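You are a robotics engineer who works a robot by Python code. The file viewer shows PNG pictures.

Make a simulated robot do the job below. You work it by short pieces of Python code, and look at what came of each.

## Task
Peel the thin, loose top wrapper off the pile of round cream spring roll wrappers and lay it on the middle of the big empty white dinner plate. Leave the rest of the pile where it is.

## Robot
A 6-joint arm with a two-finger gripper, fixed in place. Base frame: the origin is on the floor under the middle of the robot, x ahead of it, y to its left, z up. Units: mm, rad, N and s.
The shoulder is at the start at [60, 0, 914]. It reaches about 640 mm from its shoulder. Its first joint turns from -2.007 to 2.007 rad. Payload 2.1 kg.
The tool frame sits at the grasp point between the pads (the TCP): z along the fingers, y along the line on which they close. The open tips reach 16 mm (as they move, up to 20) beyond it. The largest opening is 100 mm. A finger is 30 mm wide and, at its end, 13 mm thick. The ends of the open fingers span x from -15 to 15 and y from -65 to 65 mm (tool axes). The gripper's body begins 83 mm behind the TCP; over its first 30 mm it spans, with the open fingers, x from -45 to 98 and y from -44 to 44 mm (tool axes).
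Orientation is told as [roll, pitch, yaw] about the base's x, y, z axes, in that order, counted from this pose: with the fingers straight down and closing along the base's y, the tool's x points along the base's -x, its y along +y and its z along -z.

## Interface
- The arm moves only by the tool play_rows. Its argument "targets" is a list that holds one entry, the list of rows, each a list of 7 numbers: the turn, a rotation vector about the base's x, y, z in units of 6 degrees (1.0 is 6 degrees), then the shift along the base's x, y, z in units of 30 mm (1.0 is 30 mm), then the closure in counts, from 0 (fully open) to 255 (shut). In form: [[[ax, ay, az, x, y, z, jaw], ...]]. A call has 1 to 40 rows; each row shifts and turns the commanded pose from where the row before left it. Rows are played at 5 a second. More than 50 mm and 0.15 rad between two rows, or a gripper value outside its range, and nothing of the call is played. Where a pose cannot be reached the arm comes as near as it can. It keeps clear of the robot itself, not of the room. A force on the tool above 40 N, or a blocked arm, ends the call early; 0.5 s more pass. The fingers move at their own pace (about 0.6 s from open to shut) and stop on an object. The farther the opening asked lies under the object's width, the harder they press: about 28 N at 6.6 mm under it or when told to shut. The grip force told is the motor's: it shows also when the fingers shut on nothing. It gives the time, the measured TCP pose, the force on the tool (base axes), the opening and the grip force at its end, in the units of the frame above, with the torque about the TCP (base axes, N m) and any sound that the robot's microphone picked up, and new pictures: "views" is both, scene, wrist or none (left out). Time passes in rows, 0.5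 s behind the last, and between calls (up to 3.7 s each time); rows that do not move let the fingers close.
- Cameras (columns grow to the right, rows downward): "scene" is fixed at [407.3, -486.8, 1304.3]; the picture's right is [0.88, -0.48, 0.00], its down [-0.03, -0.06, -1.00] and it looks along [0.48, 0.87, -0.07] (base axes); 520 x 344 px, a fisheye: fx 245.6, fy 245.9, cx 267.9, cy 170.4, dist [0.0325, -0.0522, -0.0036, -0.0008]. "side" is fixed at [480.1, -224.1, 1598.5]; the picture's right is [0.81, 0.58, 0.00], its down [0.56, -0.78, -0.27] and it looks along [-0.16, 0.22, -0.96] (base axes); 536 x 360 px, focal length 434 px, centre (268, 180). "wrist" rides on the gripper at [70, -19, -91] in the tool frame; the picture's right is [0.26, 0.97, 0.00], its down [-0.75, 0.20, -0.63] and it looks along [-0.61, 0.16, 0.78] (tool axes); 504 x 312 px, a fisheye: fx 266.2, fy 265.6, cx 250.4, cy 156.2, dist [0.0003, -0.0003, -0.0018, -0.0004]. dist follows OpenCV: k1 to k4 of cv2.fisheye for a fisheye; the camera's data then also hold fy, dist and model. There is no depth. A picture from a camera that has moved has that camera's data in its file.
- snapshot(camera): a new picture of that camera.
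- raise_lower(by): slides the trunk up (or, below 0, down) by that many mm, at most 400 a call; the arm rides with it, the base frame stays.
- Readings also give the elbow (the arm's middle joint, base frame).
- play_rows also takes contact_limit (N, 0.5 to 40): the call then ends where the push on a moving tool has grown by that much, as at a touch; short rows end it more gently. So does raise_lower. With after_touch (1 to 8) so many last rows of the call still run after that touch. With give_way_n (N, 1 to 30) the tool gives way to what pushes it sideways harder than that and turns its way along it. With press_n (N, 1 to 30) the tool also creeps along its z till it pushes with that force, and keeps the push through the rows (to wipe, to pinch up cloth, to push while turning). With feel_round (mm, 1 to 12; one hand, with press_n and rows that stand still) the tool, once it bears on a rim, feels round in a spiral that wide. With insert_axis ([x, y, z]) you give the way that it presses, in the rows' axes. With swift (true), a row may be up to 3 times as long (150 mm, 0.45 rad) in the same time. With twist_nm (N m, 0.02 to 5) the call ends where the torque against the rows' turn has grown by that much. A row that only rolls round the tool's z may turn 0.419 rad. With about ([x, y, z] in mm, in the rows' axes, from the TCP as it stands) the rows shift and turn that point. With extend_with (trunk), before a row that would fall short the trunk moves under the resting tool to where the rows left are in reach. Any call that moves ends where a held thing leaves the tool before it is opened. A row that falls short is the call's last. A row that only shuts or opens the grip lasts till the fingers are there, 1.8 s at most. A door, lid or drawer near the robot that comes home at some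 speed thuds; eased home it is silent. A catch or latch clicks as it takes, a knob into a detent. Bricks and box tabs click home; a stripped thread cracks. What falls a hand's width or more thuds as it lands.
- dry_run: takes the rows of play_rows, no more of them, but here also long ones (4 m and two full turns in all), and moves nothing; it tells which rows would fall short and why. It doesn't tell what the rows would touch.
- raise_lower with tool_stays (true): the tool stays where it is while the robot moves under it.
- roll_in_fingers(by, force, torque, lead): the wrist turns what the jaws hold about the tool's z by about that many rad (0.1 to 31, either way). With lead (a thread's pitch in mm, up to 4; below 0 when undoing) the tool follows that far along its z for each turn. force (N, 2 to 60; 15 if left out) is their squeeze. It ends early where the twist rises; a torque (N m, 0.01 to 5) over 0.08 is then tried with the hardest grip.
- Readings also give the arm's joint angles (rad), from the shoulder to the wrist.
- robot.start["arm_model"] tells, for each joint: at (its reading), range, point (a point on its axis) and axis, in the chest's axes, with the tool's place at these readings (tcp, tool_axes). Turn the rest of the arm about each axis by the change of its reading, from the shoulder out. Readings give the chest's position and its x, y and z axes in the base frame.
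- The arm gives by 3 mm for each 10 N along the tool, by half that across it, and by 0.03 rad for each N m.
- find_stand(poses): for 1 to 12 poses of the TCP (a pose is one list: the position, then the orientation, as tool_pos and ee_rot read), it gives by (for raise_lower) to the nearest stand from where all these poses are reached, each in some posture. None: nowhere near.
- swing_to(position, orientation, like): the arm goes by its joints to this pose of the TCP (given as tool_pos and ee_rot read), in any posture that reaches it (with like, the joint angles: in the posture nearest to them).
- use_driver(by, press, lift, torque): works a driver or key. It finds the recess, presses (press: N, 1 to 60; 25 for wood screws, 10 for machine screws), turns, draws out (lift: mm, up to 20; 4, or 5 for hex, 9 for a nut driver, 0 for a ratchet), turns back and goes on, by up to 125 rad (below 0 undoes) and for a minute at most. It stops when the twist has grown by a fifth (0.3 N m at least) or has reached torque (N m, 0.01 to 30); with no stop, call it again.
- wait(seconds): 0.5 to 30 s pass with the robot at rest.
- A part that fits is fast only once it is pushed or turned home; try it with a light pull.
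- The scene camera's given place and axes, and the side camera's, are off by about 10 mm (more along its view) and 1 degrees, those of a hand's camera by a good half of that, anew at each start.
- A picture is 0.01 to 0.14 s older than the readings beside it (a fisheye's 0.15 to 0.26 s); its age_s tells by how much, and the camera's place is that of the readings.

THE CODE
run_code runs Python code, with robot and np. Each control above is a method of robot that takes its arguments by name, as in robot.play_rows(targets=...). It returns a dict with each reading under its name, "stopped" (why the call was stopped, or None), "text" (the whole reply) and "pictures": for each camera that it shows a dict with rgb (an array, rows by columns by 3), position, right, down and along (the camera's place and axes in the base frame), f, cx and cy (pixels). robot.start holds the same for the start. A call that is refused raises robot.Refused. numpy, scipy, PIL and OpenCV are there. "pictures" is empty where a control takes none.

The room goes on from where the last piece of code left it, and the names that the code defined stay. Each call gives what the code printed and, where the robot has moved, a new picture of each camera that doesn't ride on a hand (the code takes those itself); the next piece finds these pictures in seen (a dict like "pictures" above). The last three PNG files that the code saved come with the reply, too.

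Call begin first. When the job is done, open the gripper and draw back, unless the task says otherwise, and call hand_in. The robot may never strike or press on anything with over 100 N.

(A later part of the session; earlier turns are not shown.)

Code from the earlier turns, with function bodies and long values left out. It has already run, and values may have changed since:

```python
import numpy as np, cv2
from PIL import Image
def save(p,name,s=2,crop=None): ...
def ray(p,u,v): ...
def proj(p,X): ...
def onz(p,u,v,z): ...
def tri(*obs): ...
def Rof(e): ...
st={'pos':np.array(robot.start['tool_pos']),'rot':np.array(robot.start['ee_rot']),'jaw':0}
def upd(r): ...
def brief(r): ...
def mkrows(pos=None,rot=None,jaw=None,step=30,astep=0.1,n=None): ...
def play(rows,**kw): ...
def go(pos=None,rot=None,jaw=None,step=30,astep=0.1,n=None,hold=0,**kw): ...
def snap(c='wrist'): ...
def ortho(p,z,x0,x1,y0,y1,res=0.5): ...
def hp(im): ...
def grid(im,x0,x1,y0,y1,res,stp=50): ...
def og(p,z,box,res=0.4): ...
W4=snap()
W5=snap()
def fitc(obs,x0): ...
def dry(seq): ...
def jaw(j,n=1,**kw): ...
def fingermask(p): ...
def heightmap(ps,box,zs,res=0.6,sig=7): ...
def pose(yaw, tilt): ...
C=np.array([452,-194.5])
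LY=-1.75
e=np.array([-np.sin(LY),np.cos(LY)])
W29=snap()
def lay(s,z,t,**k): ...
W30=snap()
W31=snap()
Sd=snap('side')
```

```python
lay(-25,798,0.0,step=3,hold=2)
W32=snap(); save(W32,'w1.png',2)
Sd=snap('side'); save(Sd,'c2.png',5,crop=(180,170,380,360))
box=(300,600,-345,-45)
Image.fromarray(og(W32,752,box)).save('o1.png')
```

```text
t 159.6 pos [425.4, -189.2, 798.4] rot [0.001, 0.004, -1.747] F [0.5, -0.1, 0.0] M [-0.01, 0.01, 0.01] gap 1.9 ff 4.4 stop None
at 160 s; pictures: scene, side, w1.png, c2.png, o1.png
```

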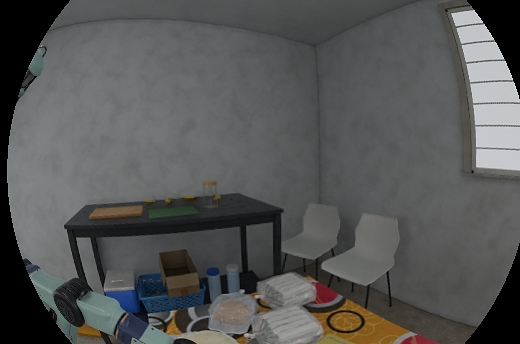

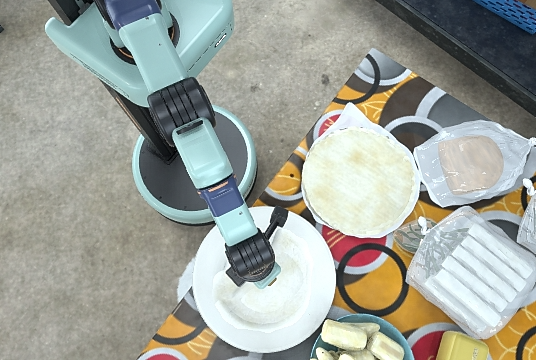

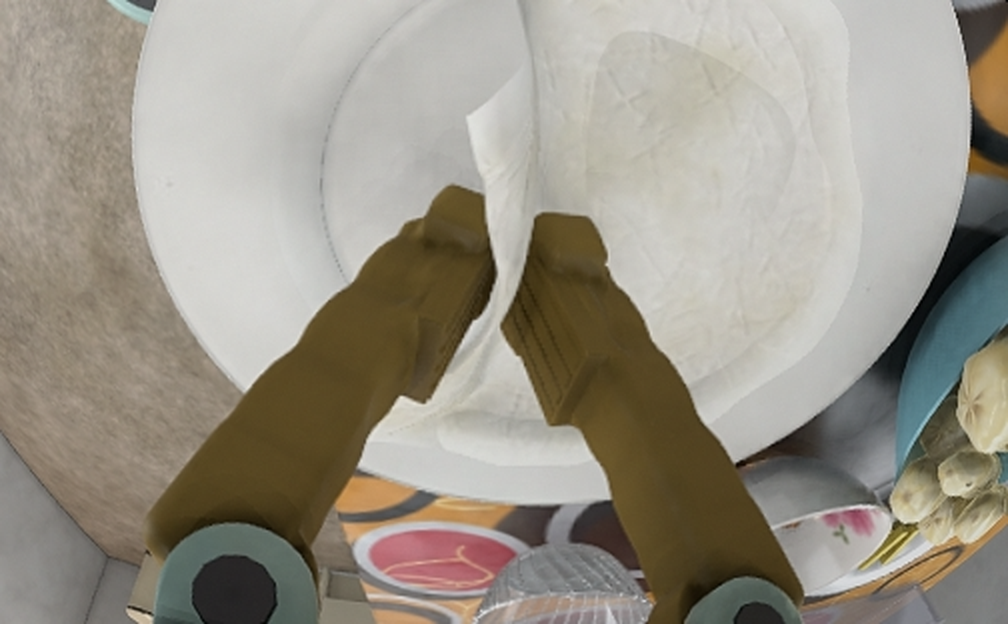

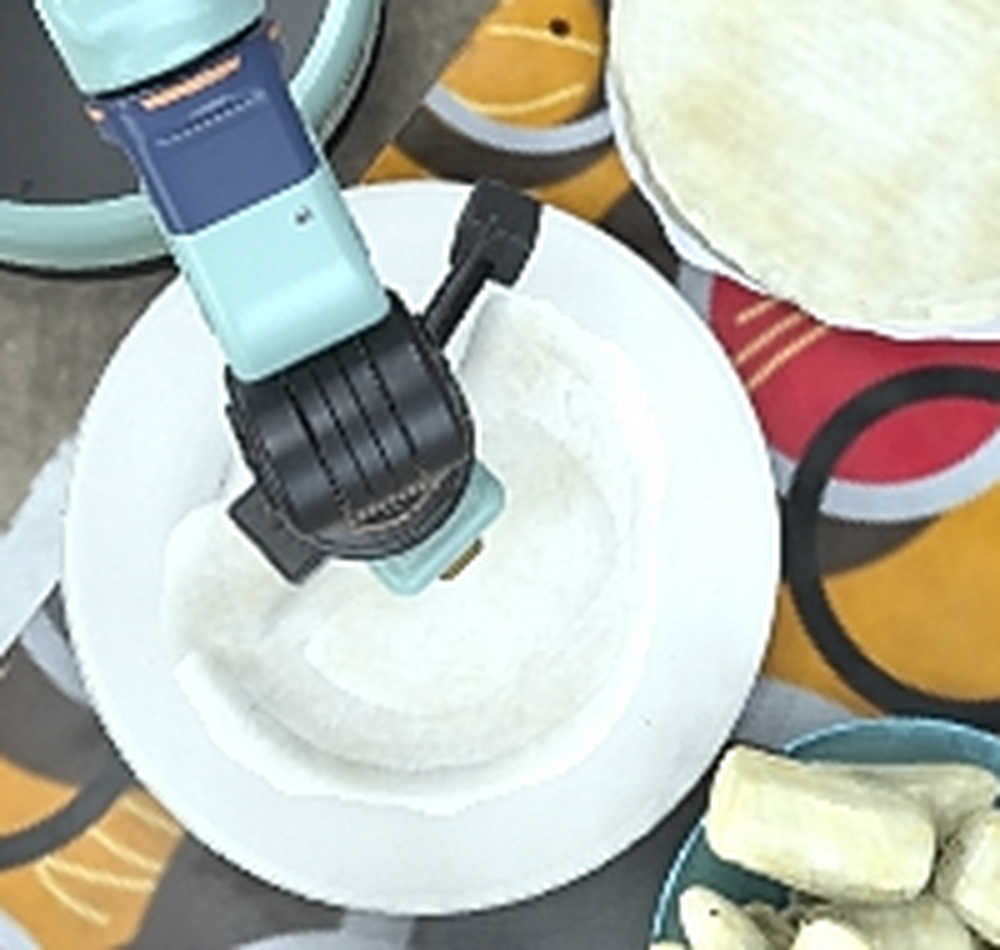

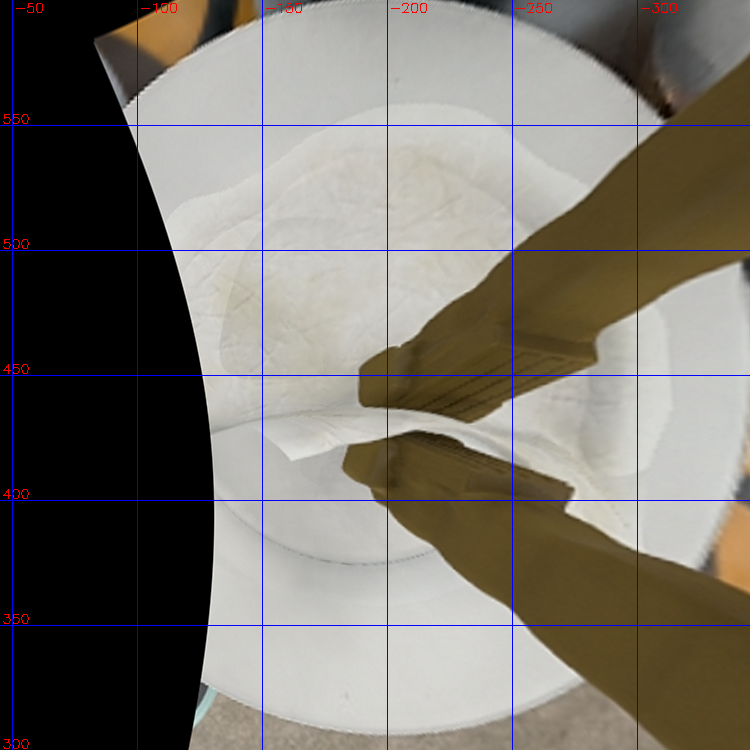

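```python
r=jaw(0,4)
W33=snap(); save(W33,'w1.png',2)
r=go([*(C+e*-35),850],pose(LY,0),step=8,hold=3)
W34=snap(); save(W34,'w2.png',3)
```

```text
t 166.0 pos [425.4, -188.9, 797.9] rot [-0.008, 0.005, -1.748] F [-0.4, 0.0, 0.6] M [-0.02, 0.02, -0.01] gap 100.0 ff 0.0 stop None
t 168.1 pos [418.3, -188.4, 850.7] rot [0.002, 0.002, -1.747] F [-0.3, 0.3, -0.5] M [0.01, -0.03, -0.02] gap 100.0 ff 0.1 stop None
at 168 s; pictures: scene, side, w1.png, w2.png
```

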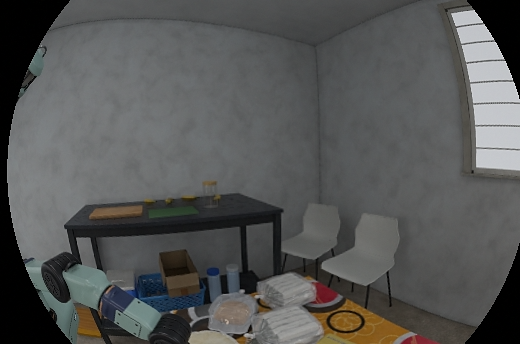

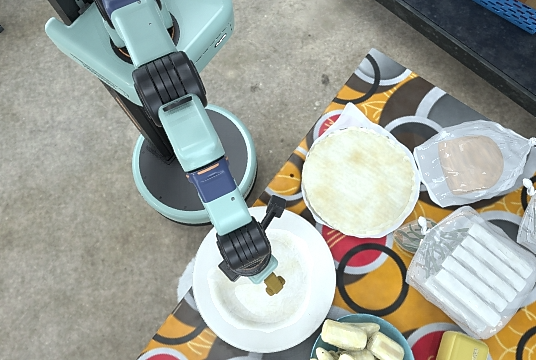

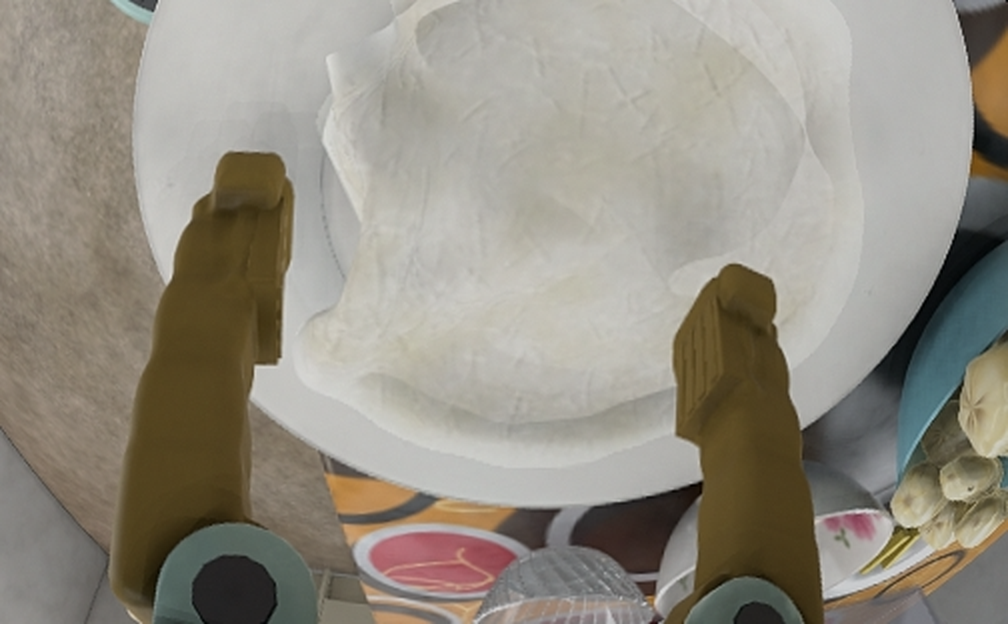

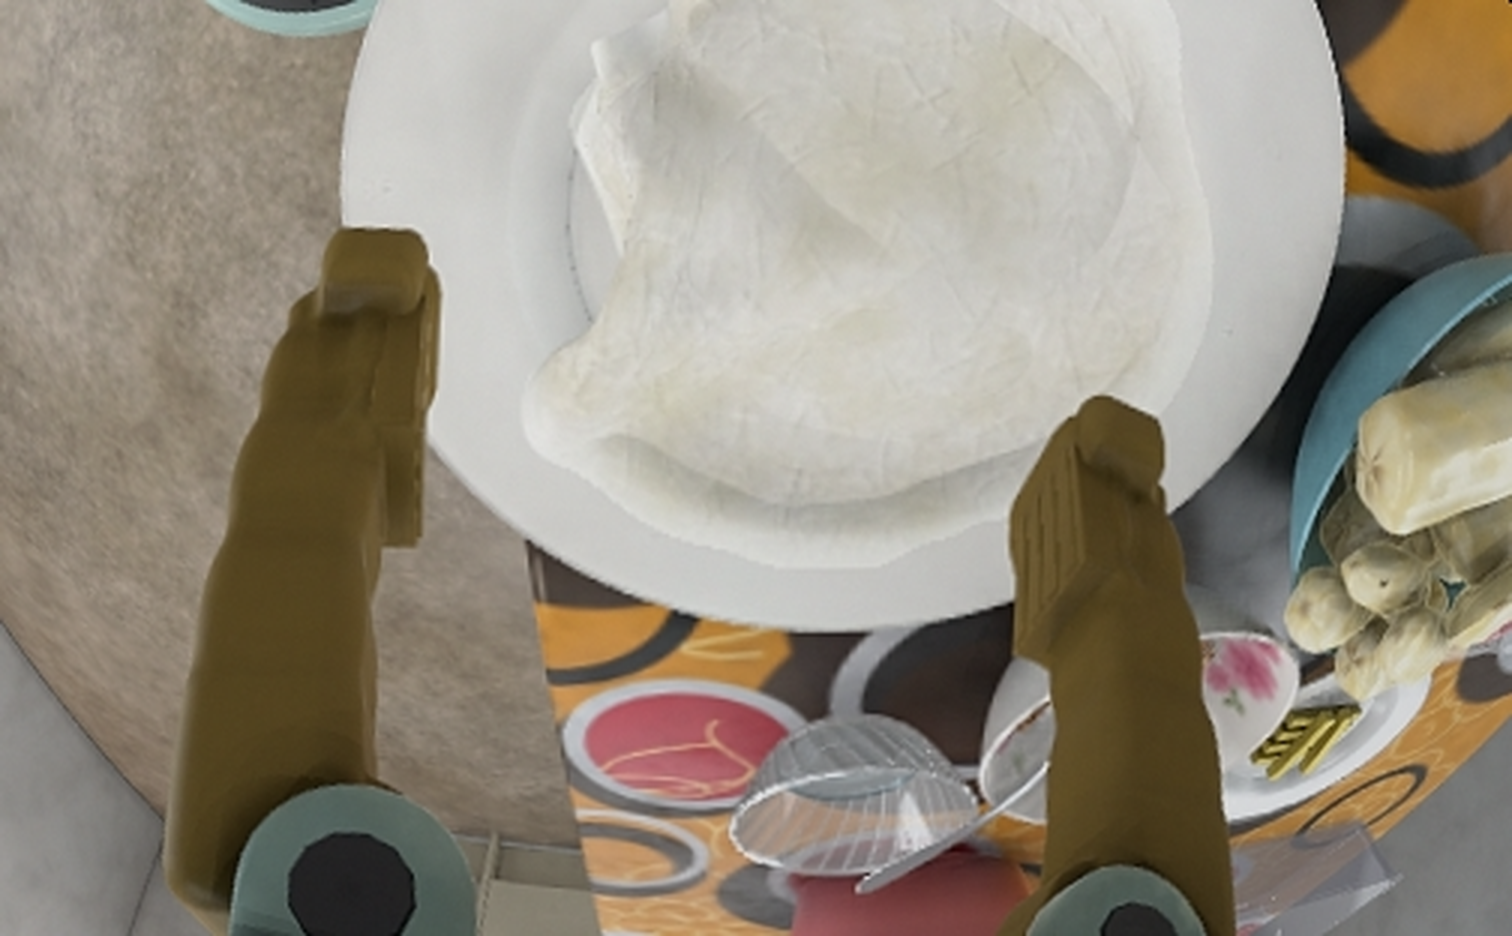

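```python
r=go([390,-130,850],[0,0,-1.5],hold=3)
W35=snap(); save(W35,'w1.png',3)
r=go([385,-170,830],[0,0,-0.6],hold=1)
r=go([385,-185,810],[0,-0.15,-0.1],hold=3)
W36=snap(); save(W36,'w2.png',3)
box=(300,600,-345,-45)
Image.fromarray(np.hstack([og(W35,748,box),og(W36,748,box)])).save('o1.png')
```

```text
t 169.4 pos [391.2, -129.9, 849.9] rot [-0.001, -0.007, -1.507] F [-0.3, 0.9, 0.4] M [-0.02, 0.02, 0.01] gap 100.0 ff 0.0 stop None
t 172.0 pos [384.0, -170.2, 829.2] rot [0.002, 0.001, -0.599] F [-0.1, 0.4, 0.2] M [-0.04, 0.01, -0.02] gap 100.0 ff 0.1 stop None
t 173.9 pos [385.3, -184.9, 809.8] rot [-0.002, -0.15, -0.099] F [-0.7, -0.1, 1.2] M [0.01, -0.01, -0.04] gap 100.0 ff 0.1 stop None
at 174 s; pictures: scene, side, w1.png, w2.png, o1.png
```

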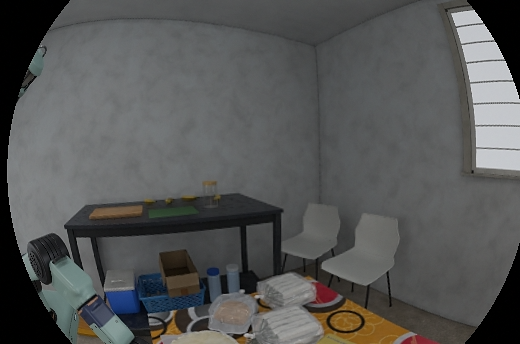

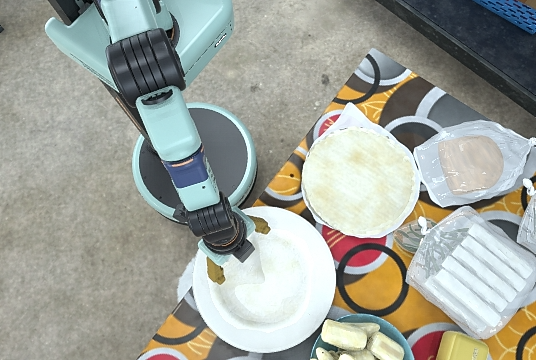

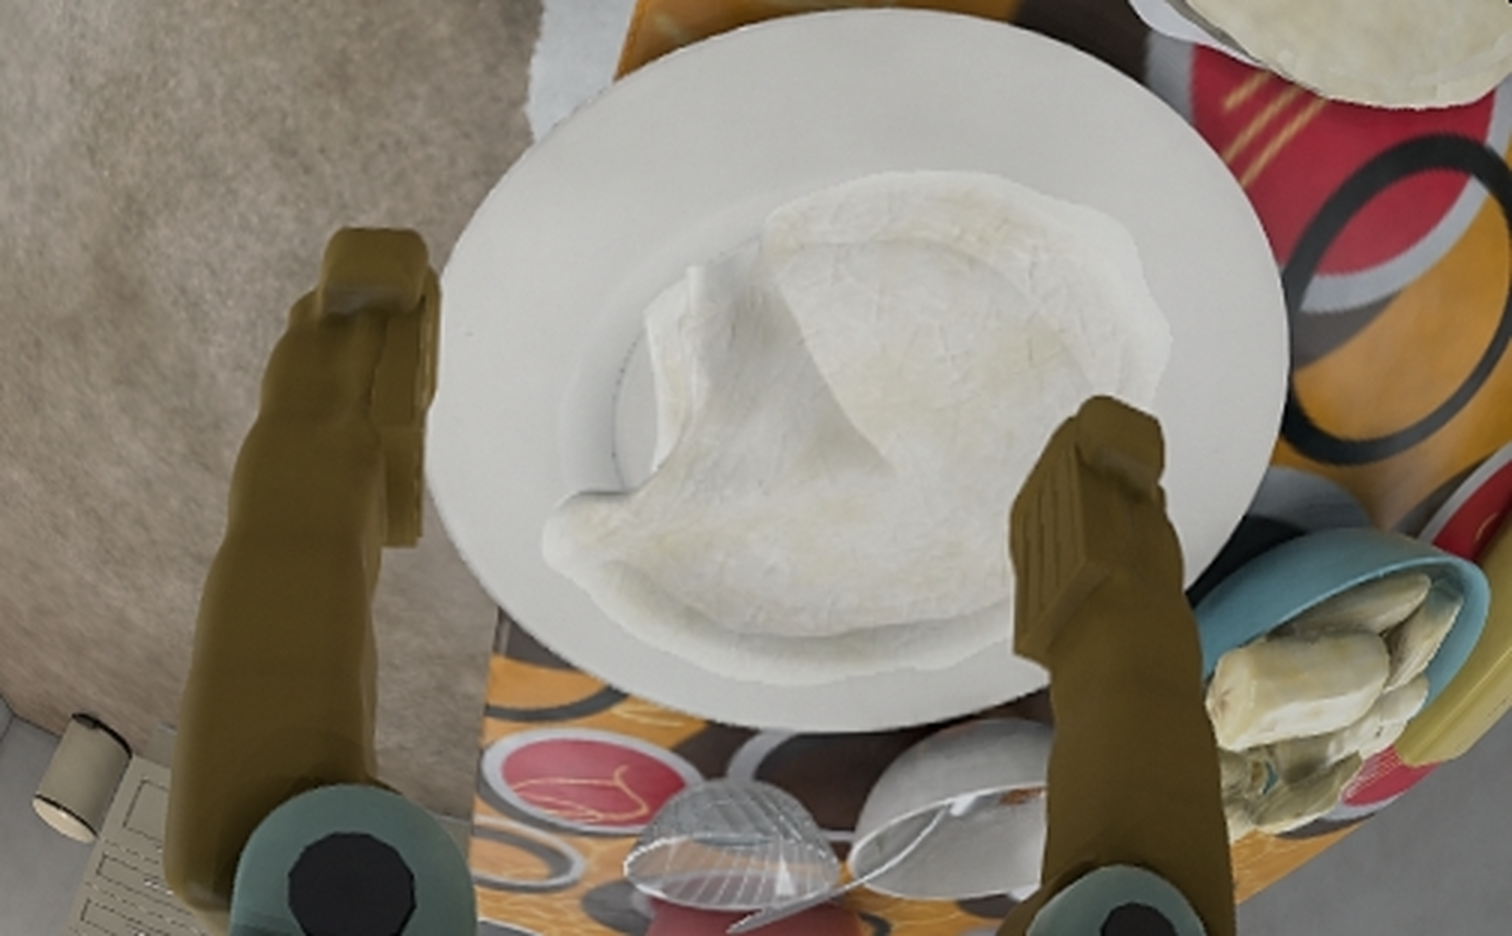

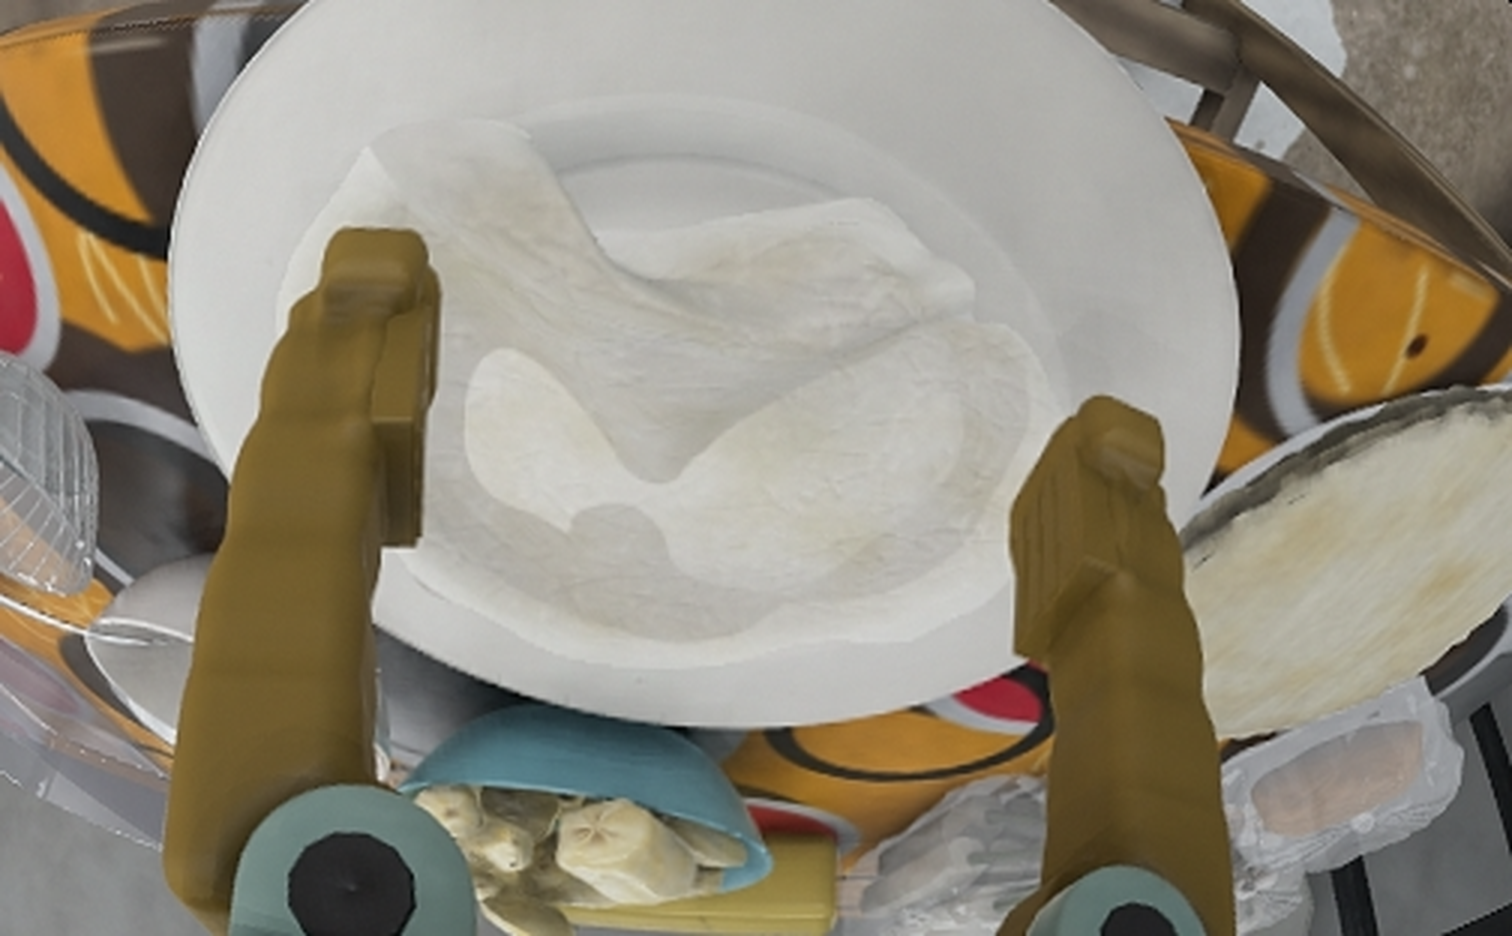

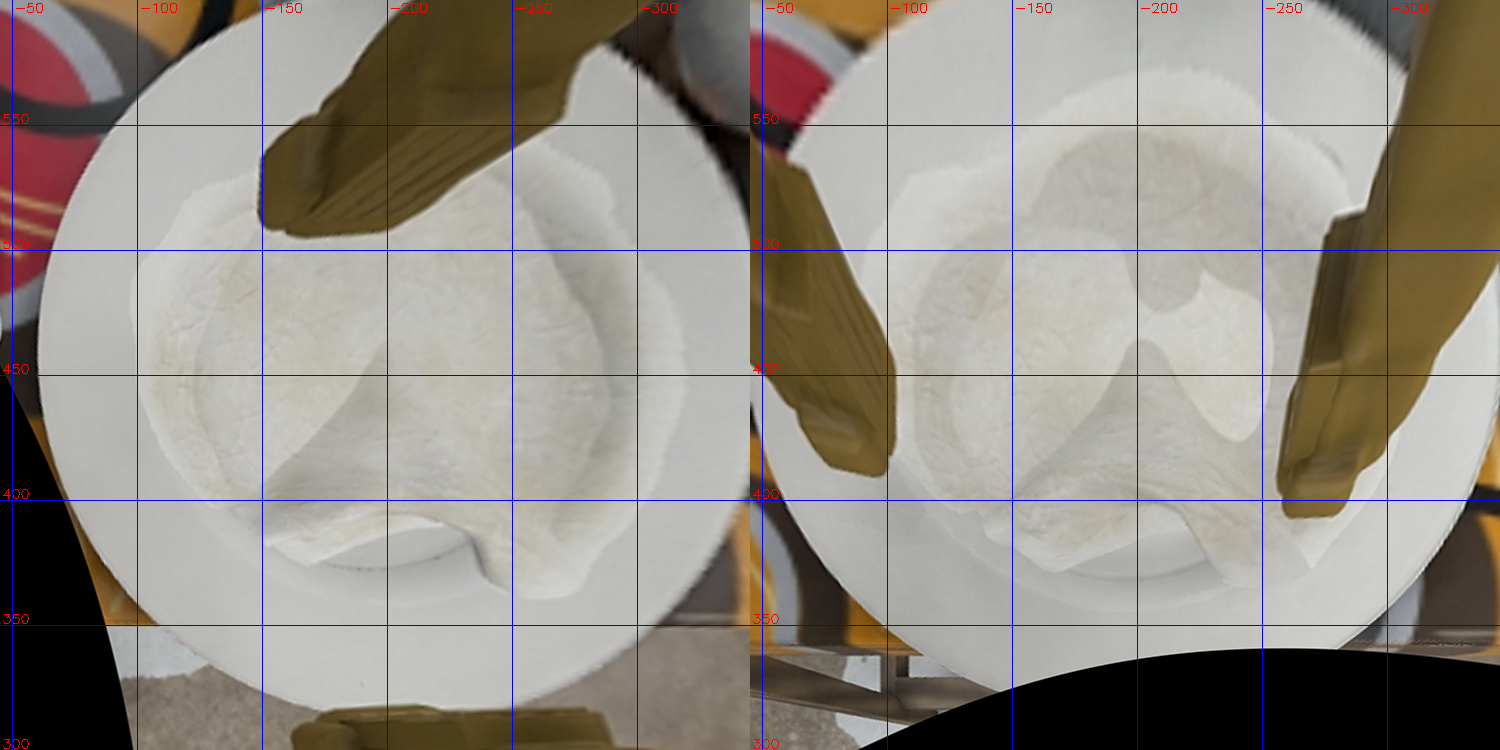

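```python
def enh(p,crop,s,lo=150,hi=225):
    im=p['rgb'][crop[1]:crop[3],crop[0]:crop[2]].astype(np.float32)
    im=cv2.resize(im,None,fx=s,fy=s,interpolation=cv2.INTER_CUBIC)
    return np.clip((im-lo)/(hi-lo)*255,0,255).astype(np.uint8)
r=go([365,-190,800],[0,-0.05,-0.2],hold=3)
W37=snap(); Image.fromarray(enh(W37,(110,20,370,220),5)).save('w1.png')
r=go([385,-175,800],[0,0,-0.9],hold=1)
r=go([395,-165,795],[0,0,-1.6],hold=3)
W38=snap(); Image.fromarray(enh(W38,(110,20,370,220),5)).save('w2.png')
box=(340,470,-300,-100)
H,Cf=heightmap([W33,W34,W35,W36,W37,W38],box,np.arange(738,780,1.0),sig=6)
print('    ',' '.join('%4d'%y for y in range(-120,-290,-10)))
for x in range(460,350,-6):
    print(x,' ',' '.join('%4d'%H[int((470-x)/.6),int((-100-y)/.6)] if Cf[int((470-x)/.6),int((-100-y)/.6)]>0.18 else '   .' for y in range(-120,-290,-10)))
```

```text
t 175.0 pos [364.6, -190.1, 799.6] rot [0.002, -0.051, -0.196] F [1.0, -0.2, 0.2] M [-0.03, 0.01, -0.01] gap 100.0 ff 0.0 stop None
t 177.1 pos [384.8, -174.4, 800.8] rot [0.002, 0.002, -0.905] F [0.0, -0.5, -0.3] M [-0.02, 0.04, -0.01] gap 100.0 ff 0.1 stop None
t 179.1 pos [395.2, -164.6, 794.9] rot [-0.003, 0.004, -1.598] F [0.1, -0.9, -0.6] M [0.02, 0.0, 0.01] gap 100.0 ff 0.0 stop None
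     -120 -130 -140 -150 -160 -170 -180 -190 -200 -210 -220 -230 -240 -250 -260 -270 -280
460    738  745    .  745  745  745  744  746  748  775  749  745  745  748  747  750  757
454    747  746  744  744  745  745  745  747  748  746  746  745  744  746  748  750  756
448    747  746  745  745  744  745  747  748  750  748  745  746  745  746  750  762  757
442    749  746  745  745  744  745  748  748  752  752  747    .  747  747  747  753  757
436    754  747  745  745  745  745  748  751  753  753    .  763  747  747  748  753  757
430    762  751  745  745  745  747  748  754  755  756  755  749  747  747  750  764  758
424    771  753  745  745  745  748  759  756  756  757  755  750  747  748  749  764  765
418    774    .    .  746  748  748  759  756  757  758  756  752  749  749  749  762  754
412    777  749    .  748  749    .  772  761  759  759  761  757  751  750  754  761  769
406    755    .    .  751  753  766  762  762  761  765  763    .  755  752  759  757  767
400    759    .    .  752  755  766  768    .  770  768    .    .  757  754  758  753  765
394    775    .    .  756  759  770  740    .  771    .    .  767  758  767  757  768  763
388    763    .    .  761  767  770    .  777  749  775    .  769  763  762  758  767  761
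382    768  765    .  760  751  745  748  748  748  774  774  772  768  762  769  762  760
376      .  772    .  755  750  747  748  746  744  744  744  772  770  773  766  760    .
370      .    .    .    .  750  747  747  775  744  744  767    .  770  770  765  761    .
364      .    .    .  759    .  751  772  779  744  767  750    .  766  767  758    .  772
358      .  759    .    .    .  779  749  750  750  750  750    .  765  767  758  775  769
352      .    .    .    .    .    .    .  765  750  749  764    .    .    .    .  771  765
at 179 s; pictures: scene, side, w1.png, w2.png
```

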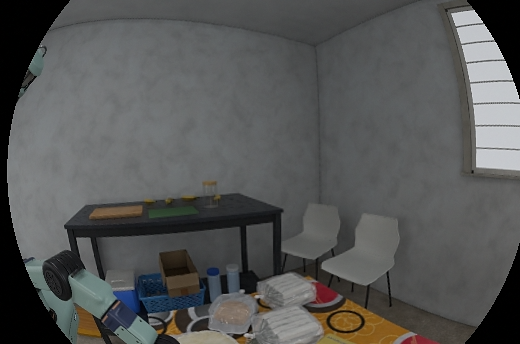

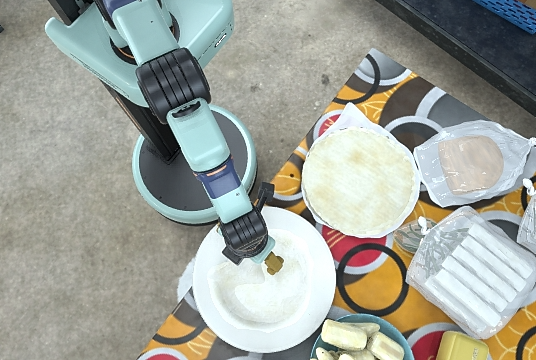

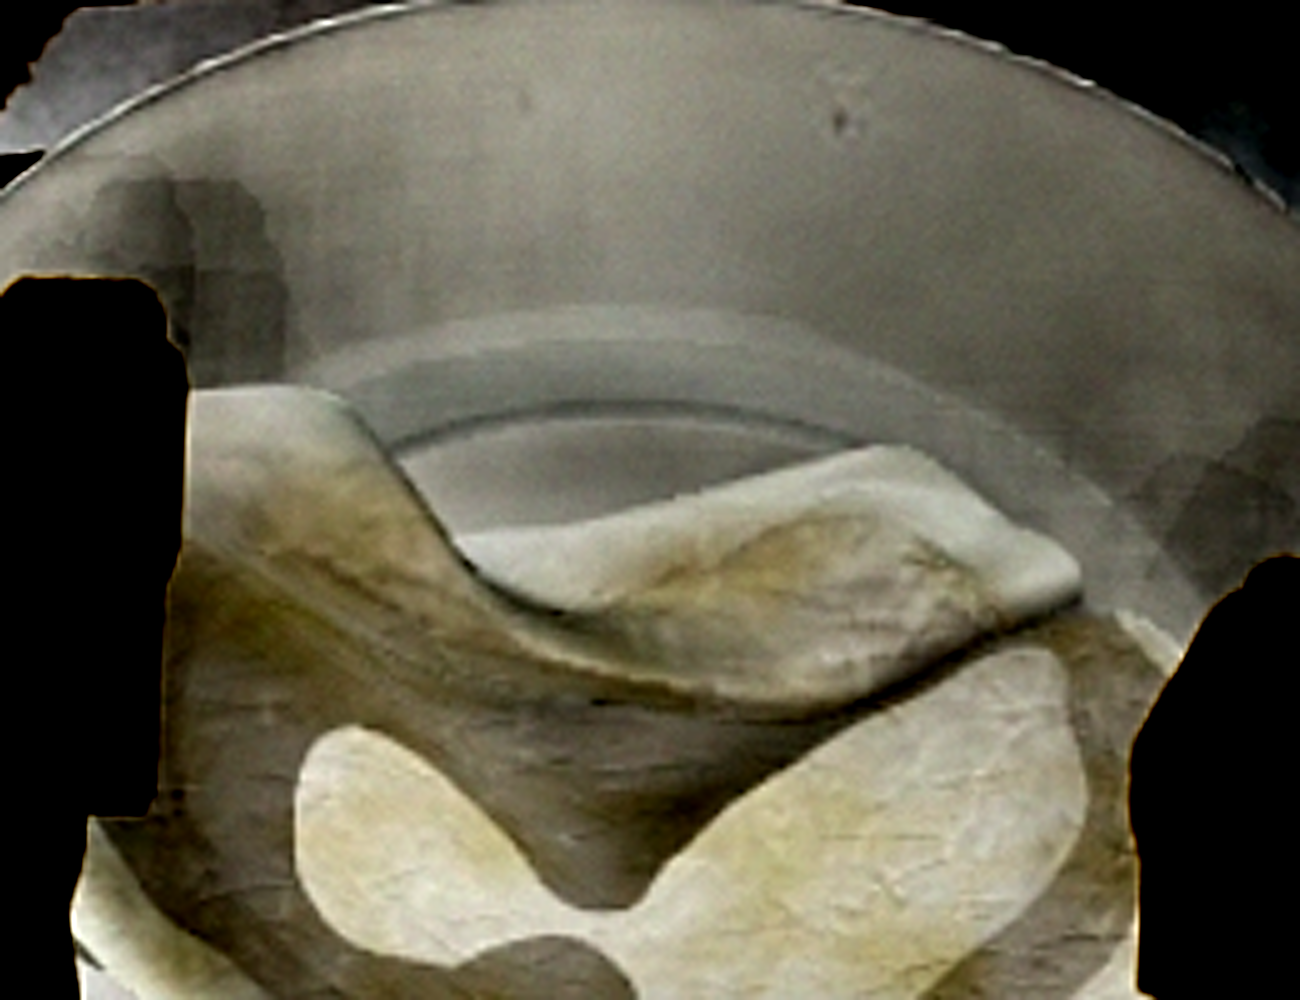

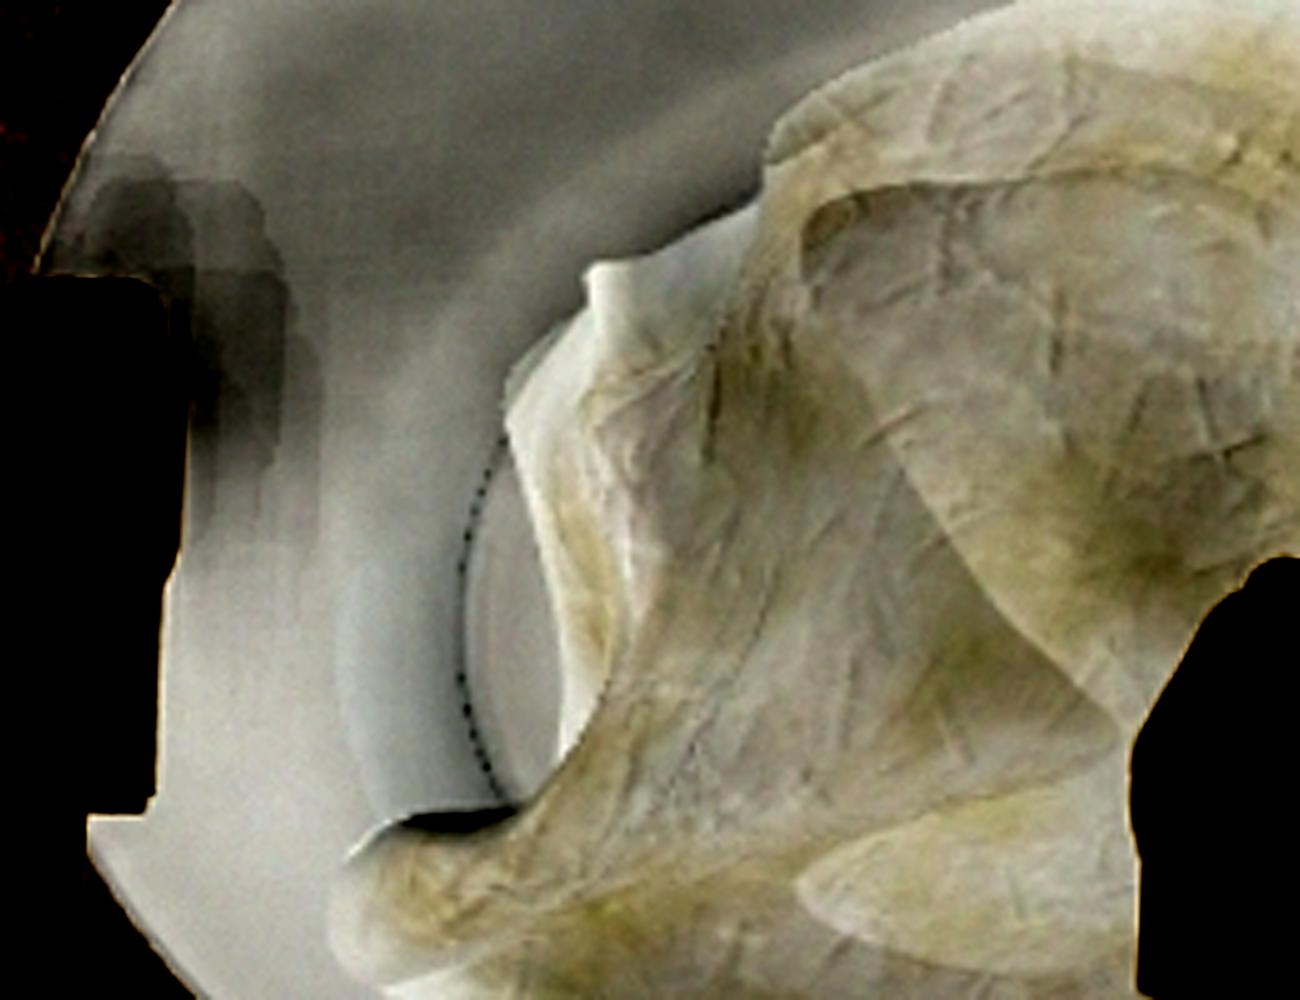

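```python
Image.fromarray(enh(W4,(130,10,345,215),5,170,230)).save('w1.png')
Image.fromarray(enh(W5,(110,60,350,280),5,160,225)).save('w2.png')
```

```text
at 179 s; pictures: w1.png, w2.png
```

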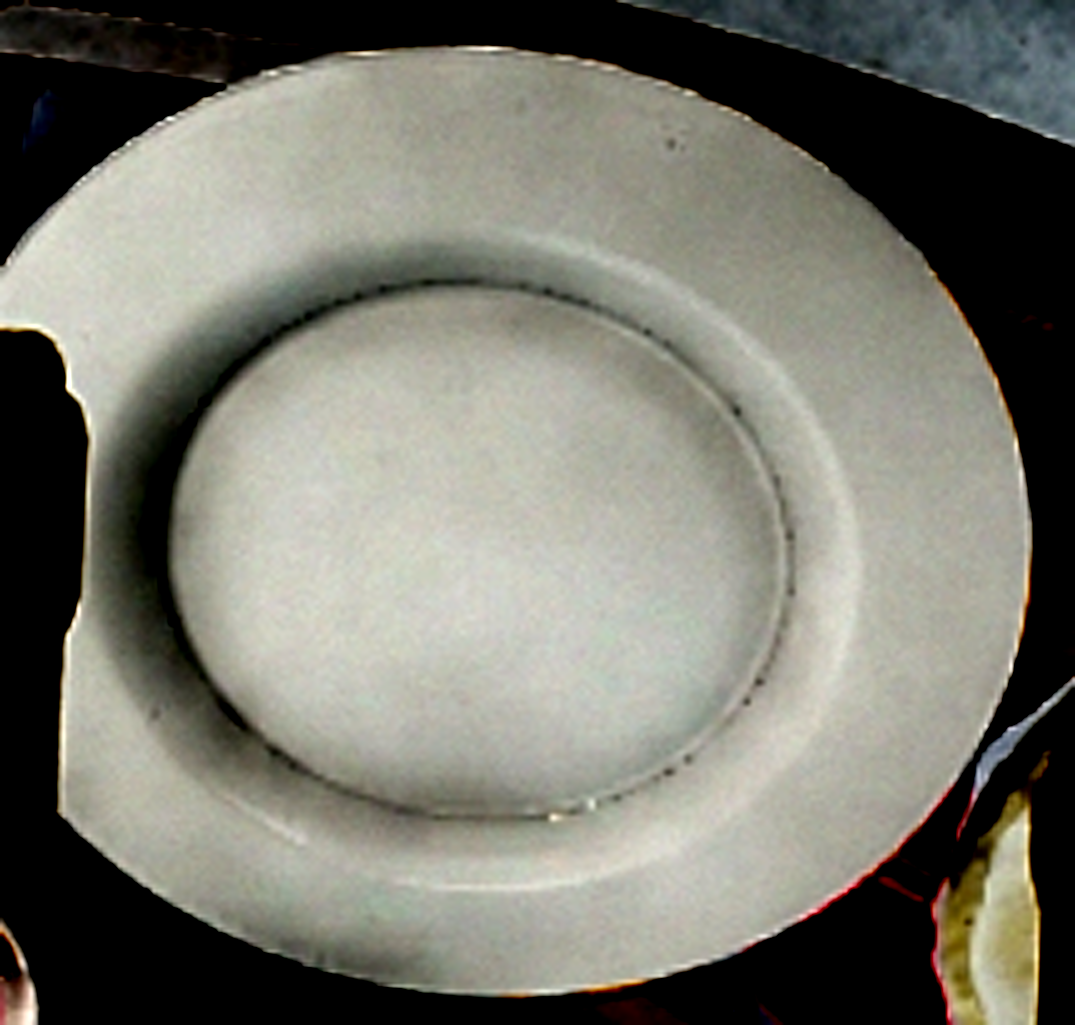

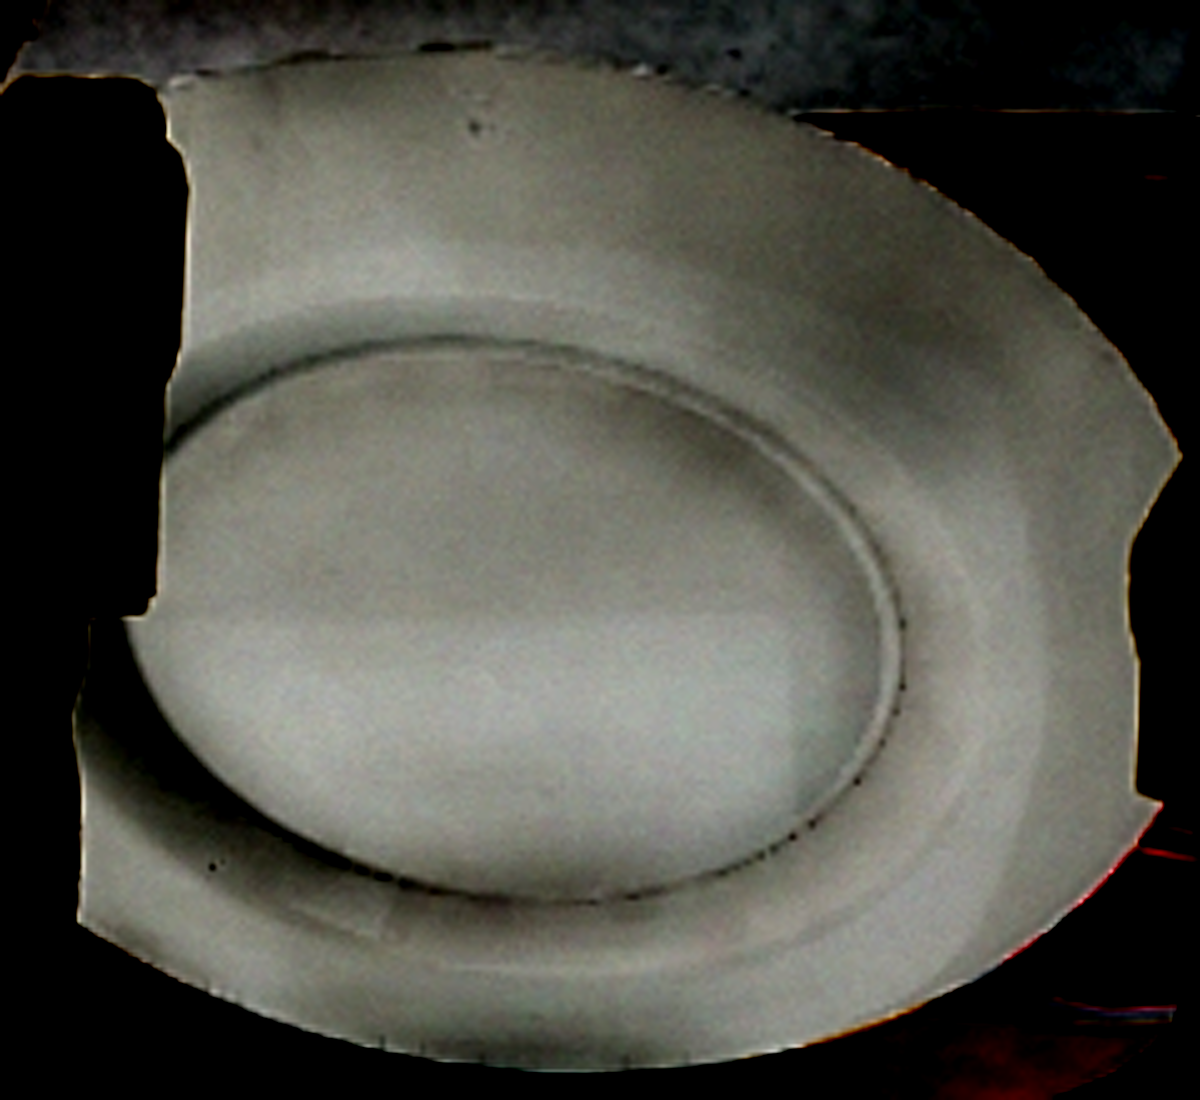

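```python
def cv(pts,x0,y0,s=5): return [((u+.5)/s-.5+x0,(v+.5)/s-.5+y0) for u,v in pts]
sh=[(W4,1,cv([(480,230),(650,268),(790,385),(860,560),(810,730),(650,857),(480,888),(300,842),(140,715),(92,520),(170,340),(320,255)],130,10)),
    (W5,1,cv([(450,292),(650,325),(850,430),(980,640),(920,850),(750,950),(560,972),(350,935),(130,820),(200,345)],110,60)),
    (W37,1,cv([(600,320),(420,335),(800,345)],110,20))]
print('shoulder',fitc(sh,[452,-194,755,92]))
fl=[(W4,1,cv([(450,281),(650,332),(738,410),(791,540),(748,701),(670,772),(480,818),(275,752),(168,540),(270,335)],130,10)),
    (W5,1,cv([(450,338),(700,395),(903,622),(857,781),(765,855),(560,902),(380,878),(165,720),(230,395)],110,60)),
    (W37,1,cv([(600,405),(420,437),(800,430)],110,20))]
print('flooredge',fitc(fl,[452,-194,745,80]))
X,_=tri((W4,*cv([(670,144)],130,10)[0]),(W5,*cv([(474,127)],110,60)[0]),(W37,*cv([(840,118)],110,20)[0])); print(X,_,np.linalg.norm(X[:2]-C))
X,_=tri((W4,*cv([(157,712)],130,10)[0]),(W5,*cv([(213,867)],110,60)[0])); print(X,_,np.linalg.norm(X[:2]-C))
print('flap corner',tri((W37,*cv([(890,447)],110,20)[0]),(W38,*cv([(508,415)],110,20)[0])))
for u,v in [(890,447),(760,478),(660,500),(570,528),(460,535)]:
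    X=onz(W37,*cv([(u,v)],110,20)[0],745); print(X.round(1),np.linalg.norm(X[:2]-C).round(1))
```

```text
shoulder (array([ 452.8, -195.4,  752.5,   96. ]), np.float64(2.7))
flooredge (array([ 452.2, -194.8,  742.1,   79.8]), np.float64(1.9))
[ 329.2 -180.4  757.6] [0.6, 1.2, 0.7] 123.60683638051741
[ 504.  -270.2  753.6] [0.9, 0.9] 91.83947952814192
flap corner (array([ 372.8, -168.9,  750.3]), [0.6, 0.6])
[ 375.5 -167.6  745. ] 81.1
[ 381.5 -183.3  745. ] 71.4
[ 385.7 -195.7  745. ] 66.3
[ 390.8 -207.2  745. ] 62.5
[ 392.8 -221.8  745. ] 65.2
at 179 s; pictures: none, as the robot has not moved
```

```python
C=np.array([452.3,-194.8]); FY=-1.81; FT=0.12
e=np.array([-np.sin(FY),np.cos(FY)]); print(e)
def at(rc,z,**k):  # rc: radius of the outer finger's outer corner
    return go([*(C+e*(-rc+39.4)),z],pose(FY,FT),**k)
def rcof(r): return float(-(np.array(r['tool_pos'][:2])-C)@e+39.4)
r=go([400,-180,815],[0,0,-1.7],jaw=102,hold=1)
r=at(104,805,step=10,hold=3)
r=at(104,788,step=4,hold=3)
W39=snap(); save(W39,'w1.png',3)
r=at(104,772,step=1,contact_limit=2)
print(rcof(r),r['tool_pos'][2])
W40=snap(); save(W40,'w2.png',3)
```

```text
[ 0.97152696 -0.23692905]
t 179.9 pos [402.1, -181.4, 816.1] rot [0.004, 0.002, -1.699] F [0.3, 0.8, 0.1] M [0.03, -0.03, -0.02] gap 60.2 ff 0.1 stop None
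t 181.0 pos [387.6, -179.2, 803.7] rot [0.121, -0.002, -1.814] F [-0.6, -0.2, 0.3] M [0.04, 0.0, 0.04] gap 60.2 ff 0.1 stop None
t 182.5 pos [390.1, -179.4, 790.1] rot [0.119, -0.004, -1.814] F [-0.5, -0.3, 0.3] M [0.01, -0.01, 0.0] gap 60.2 ff 0.1 stop None
t 184.4 pos [389.4, -178.8, 784.2] rot [0.119, -0.003, -1.803] F [-0.9, 0.3, 0.9] M [0.0, -0.01, -0.01] gap 60.2 ff 0.0 stop stopped in row 7: the force on the tool changed by as much as was asked; the commanded pose now lies on the row's line, as far along as the tool got
104.29991030017845 784.2
at 184 s; pictures: scene, side, w1.png, w2.png
```

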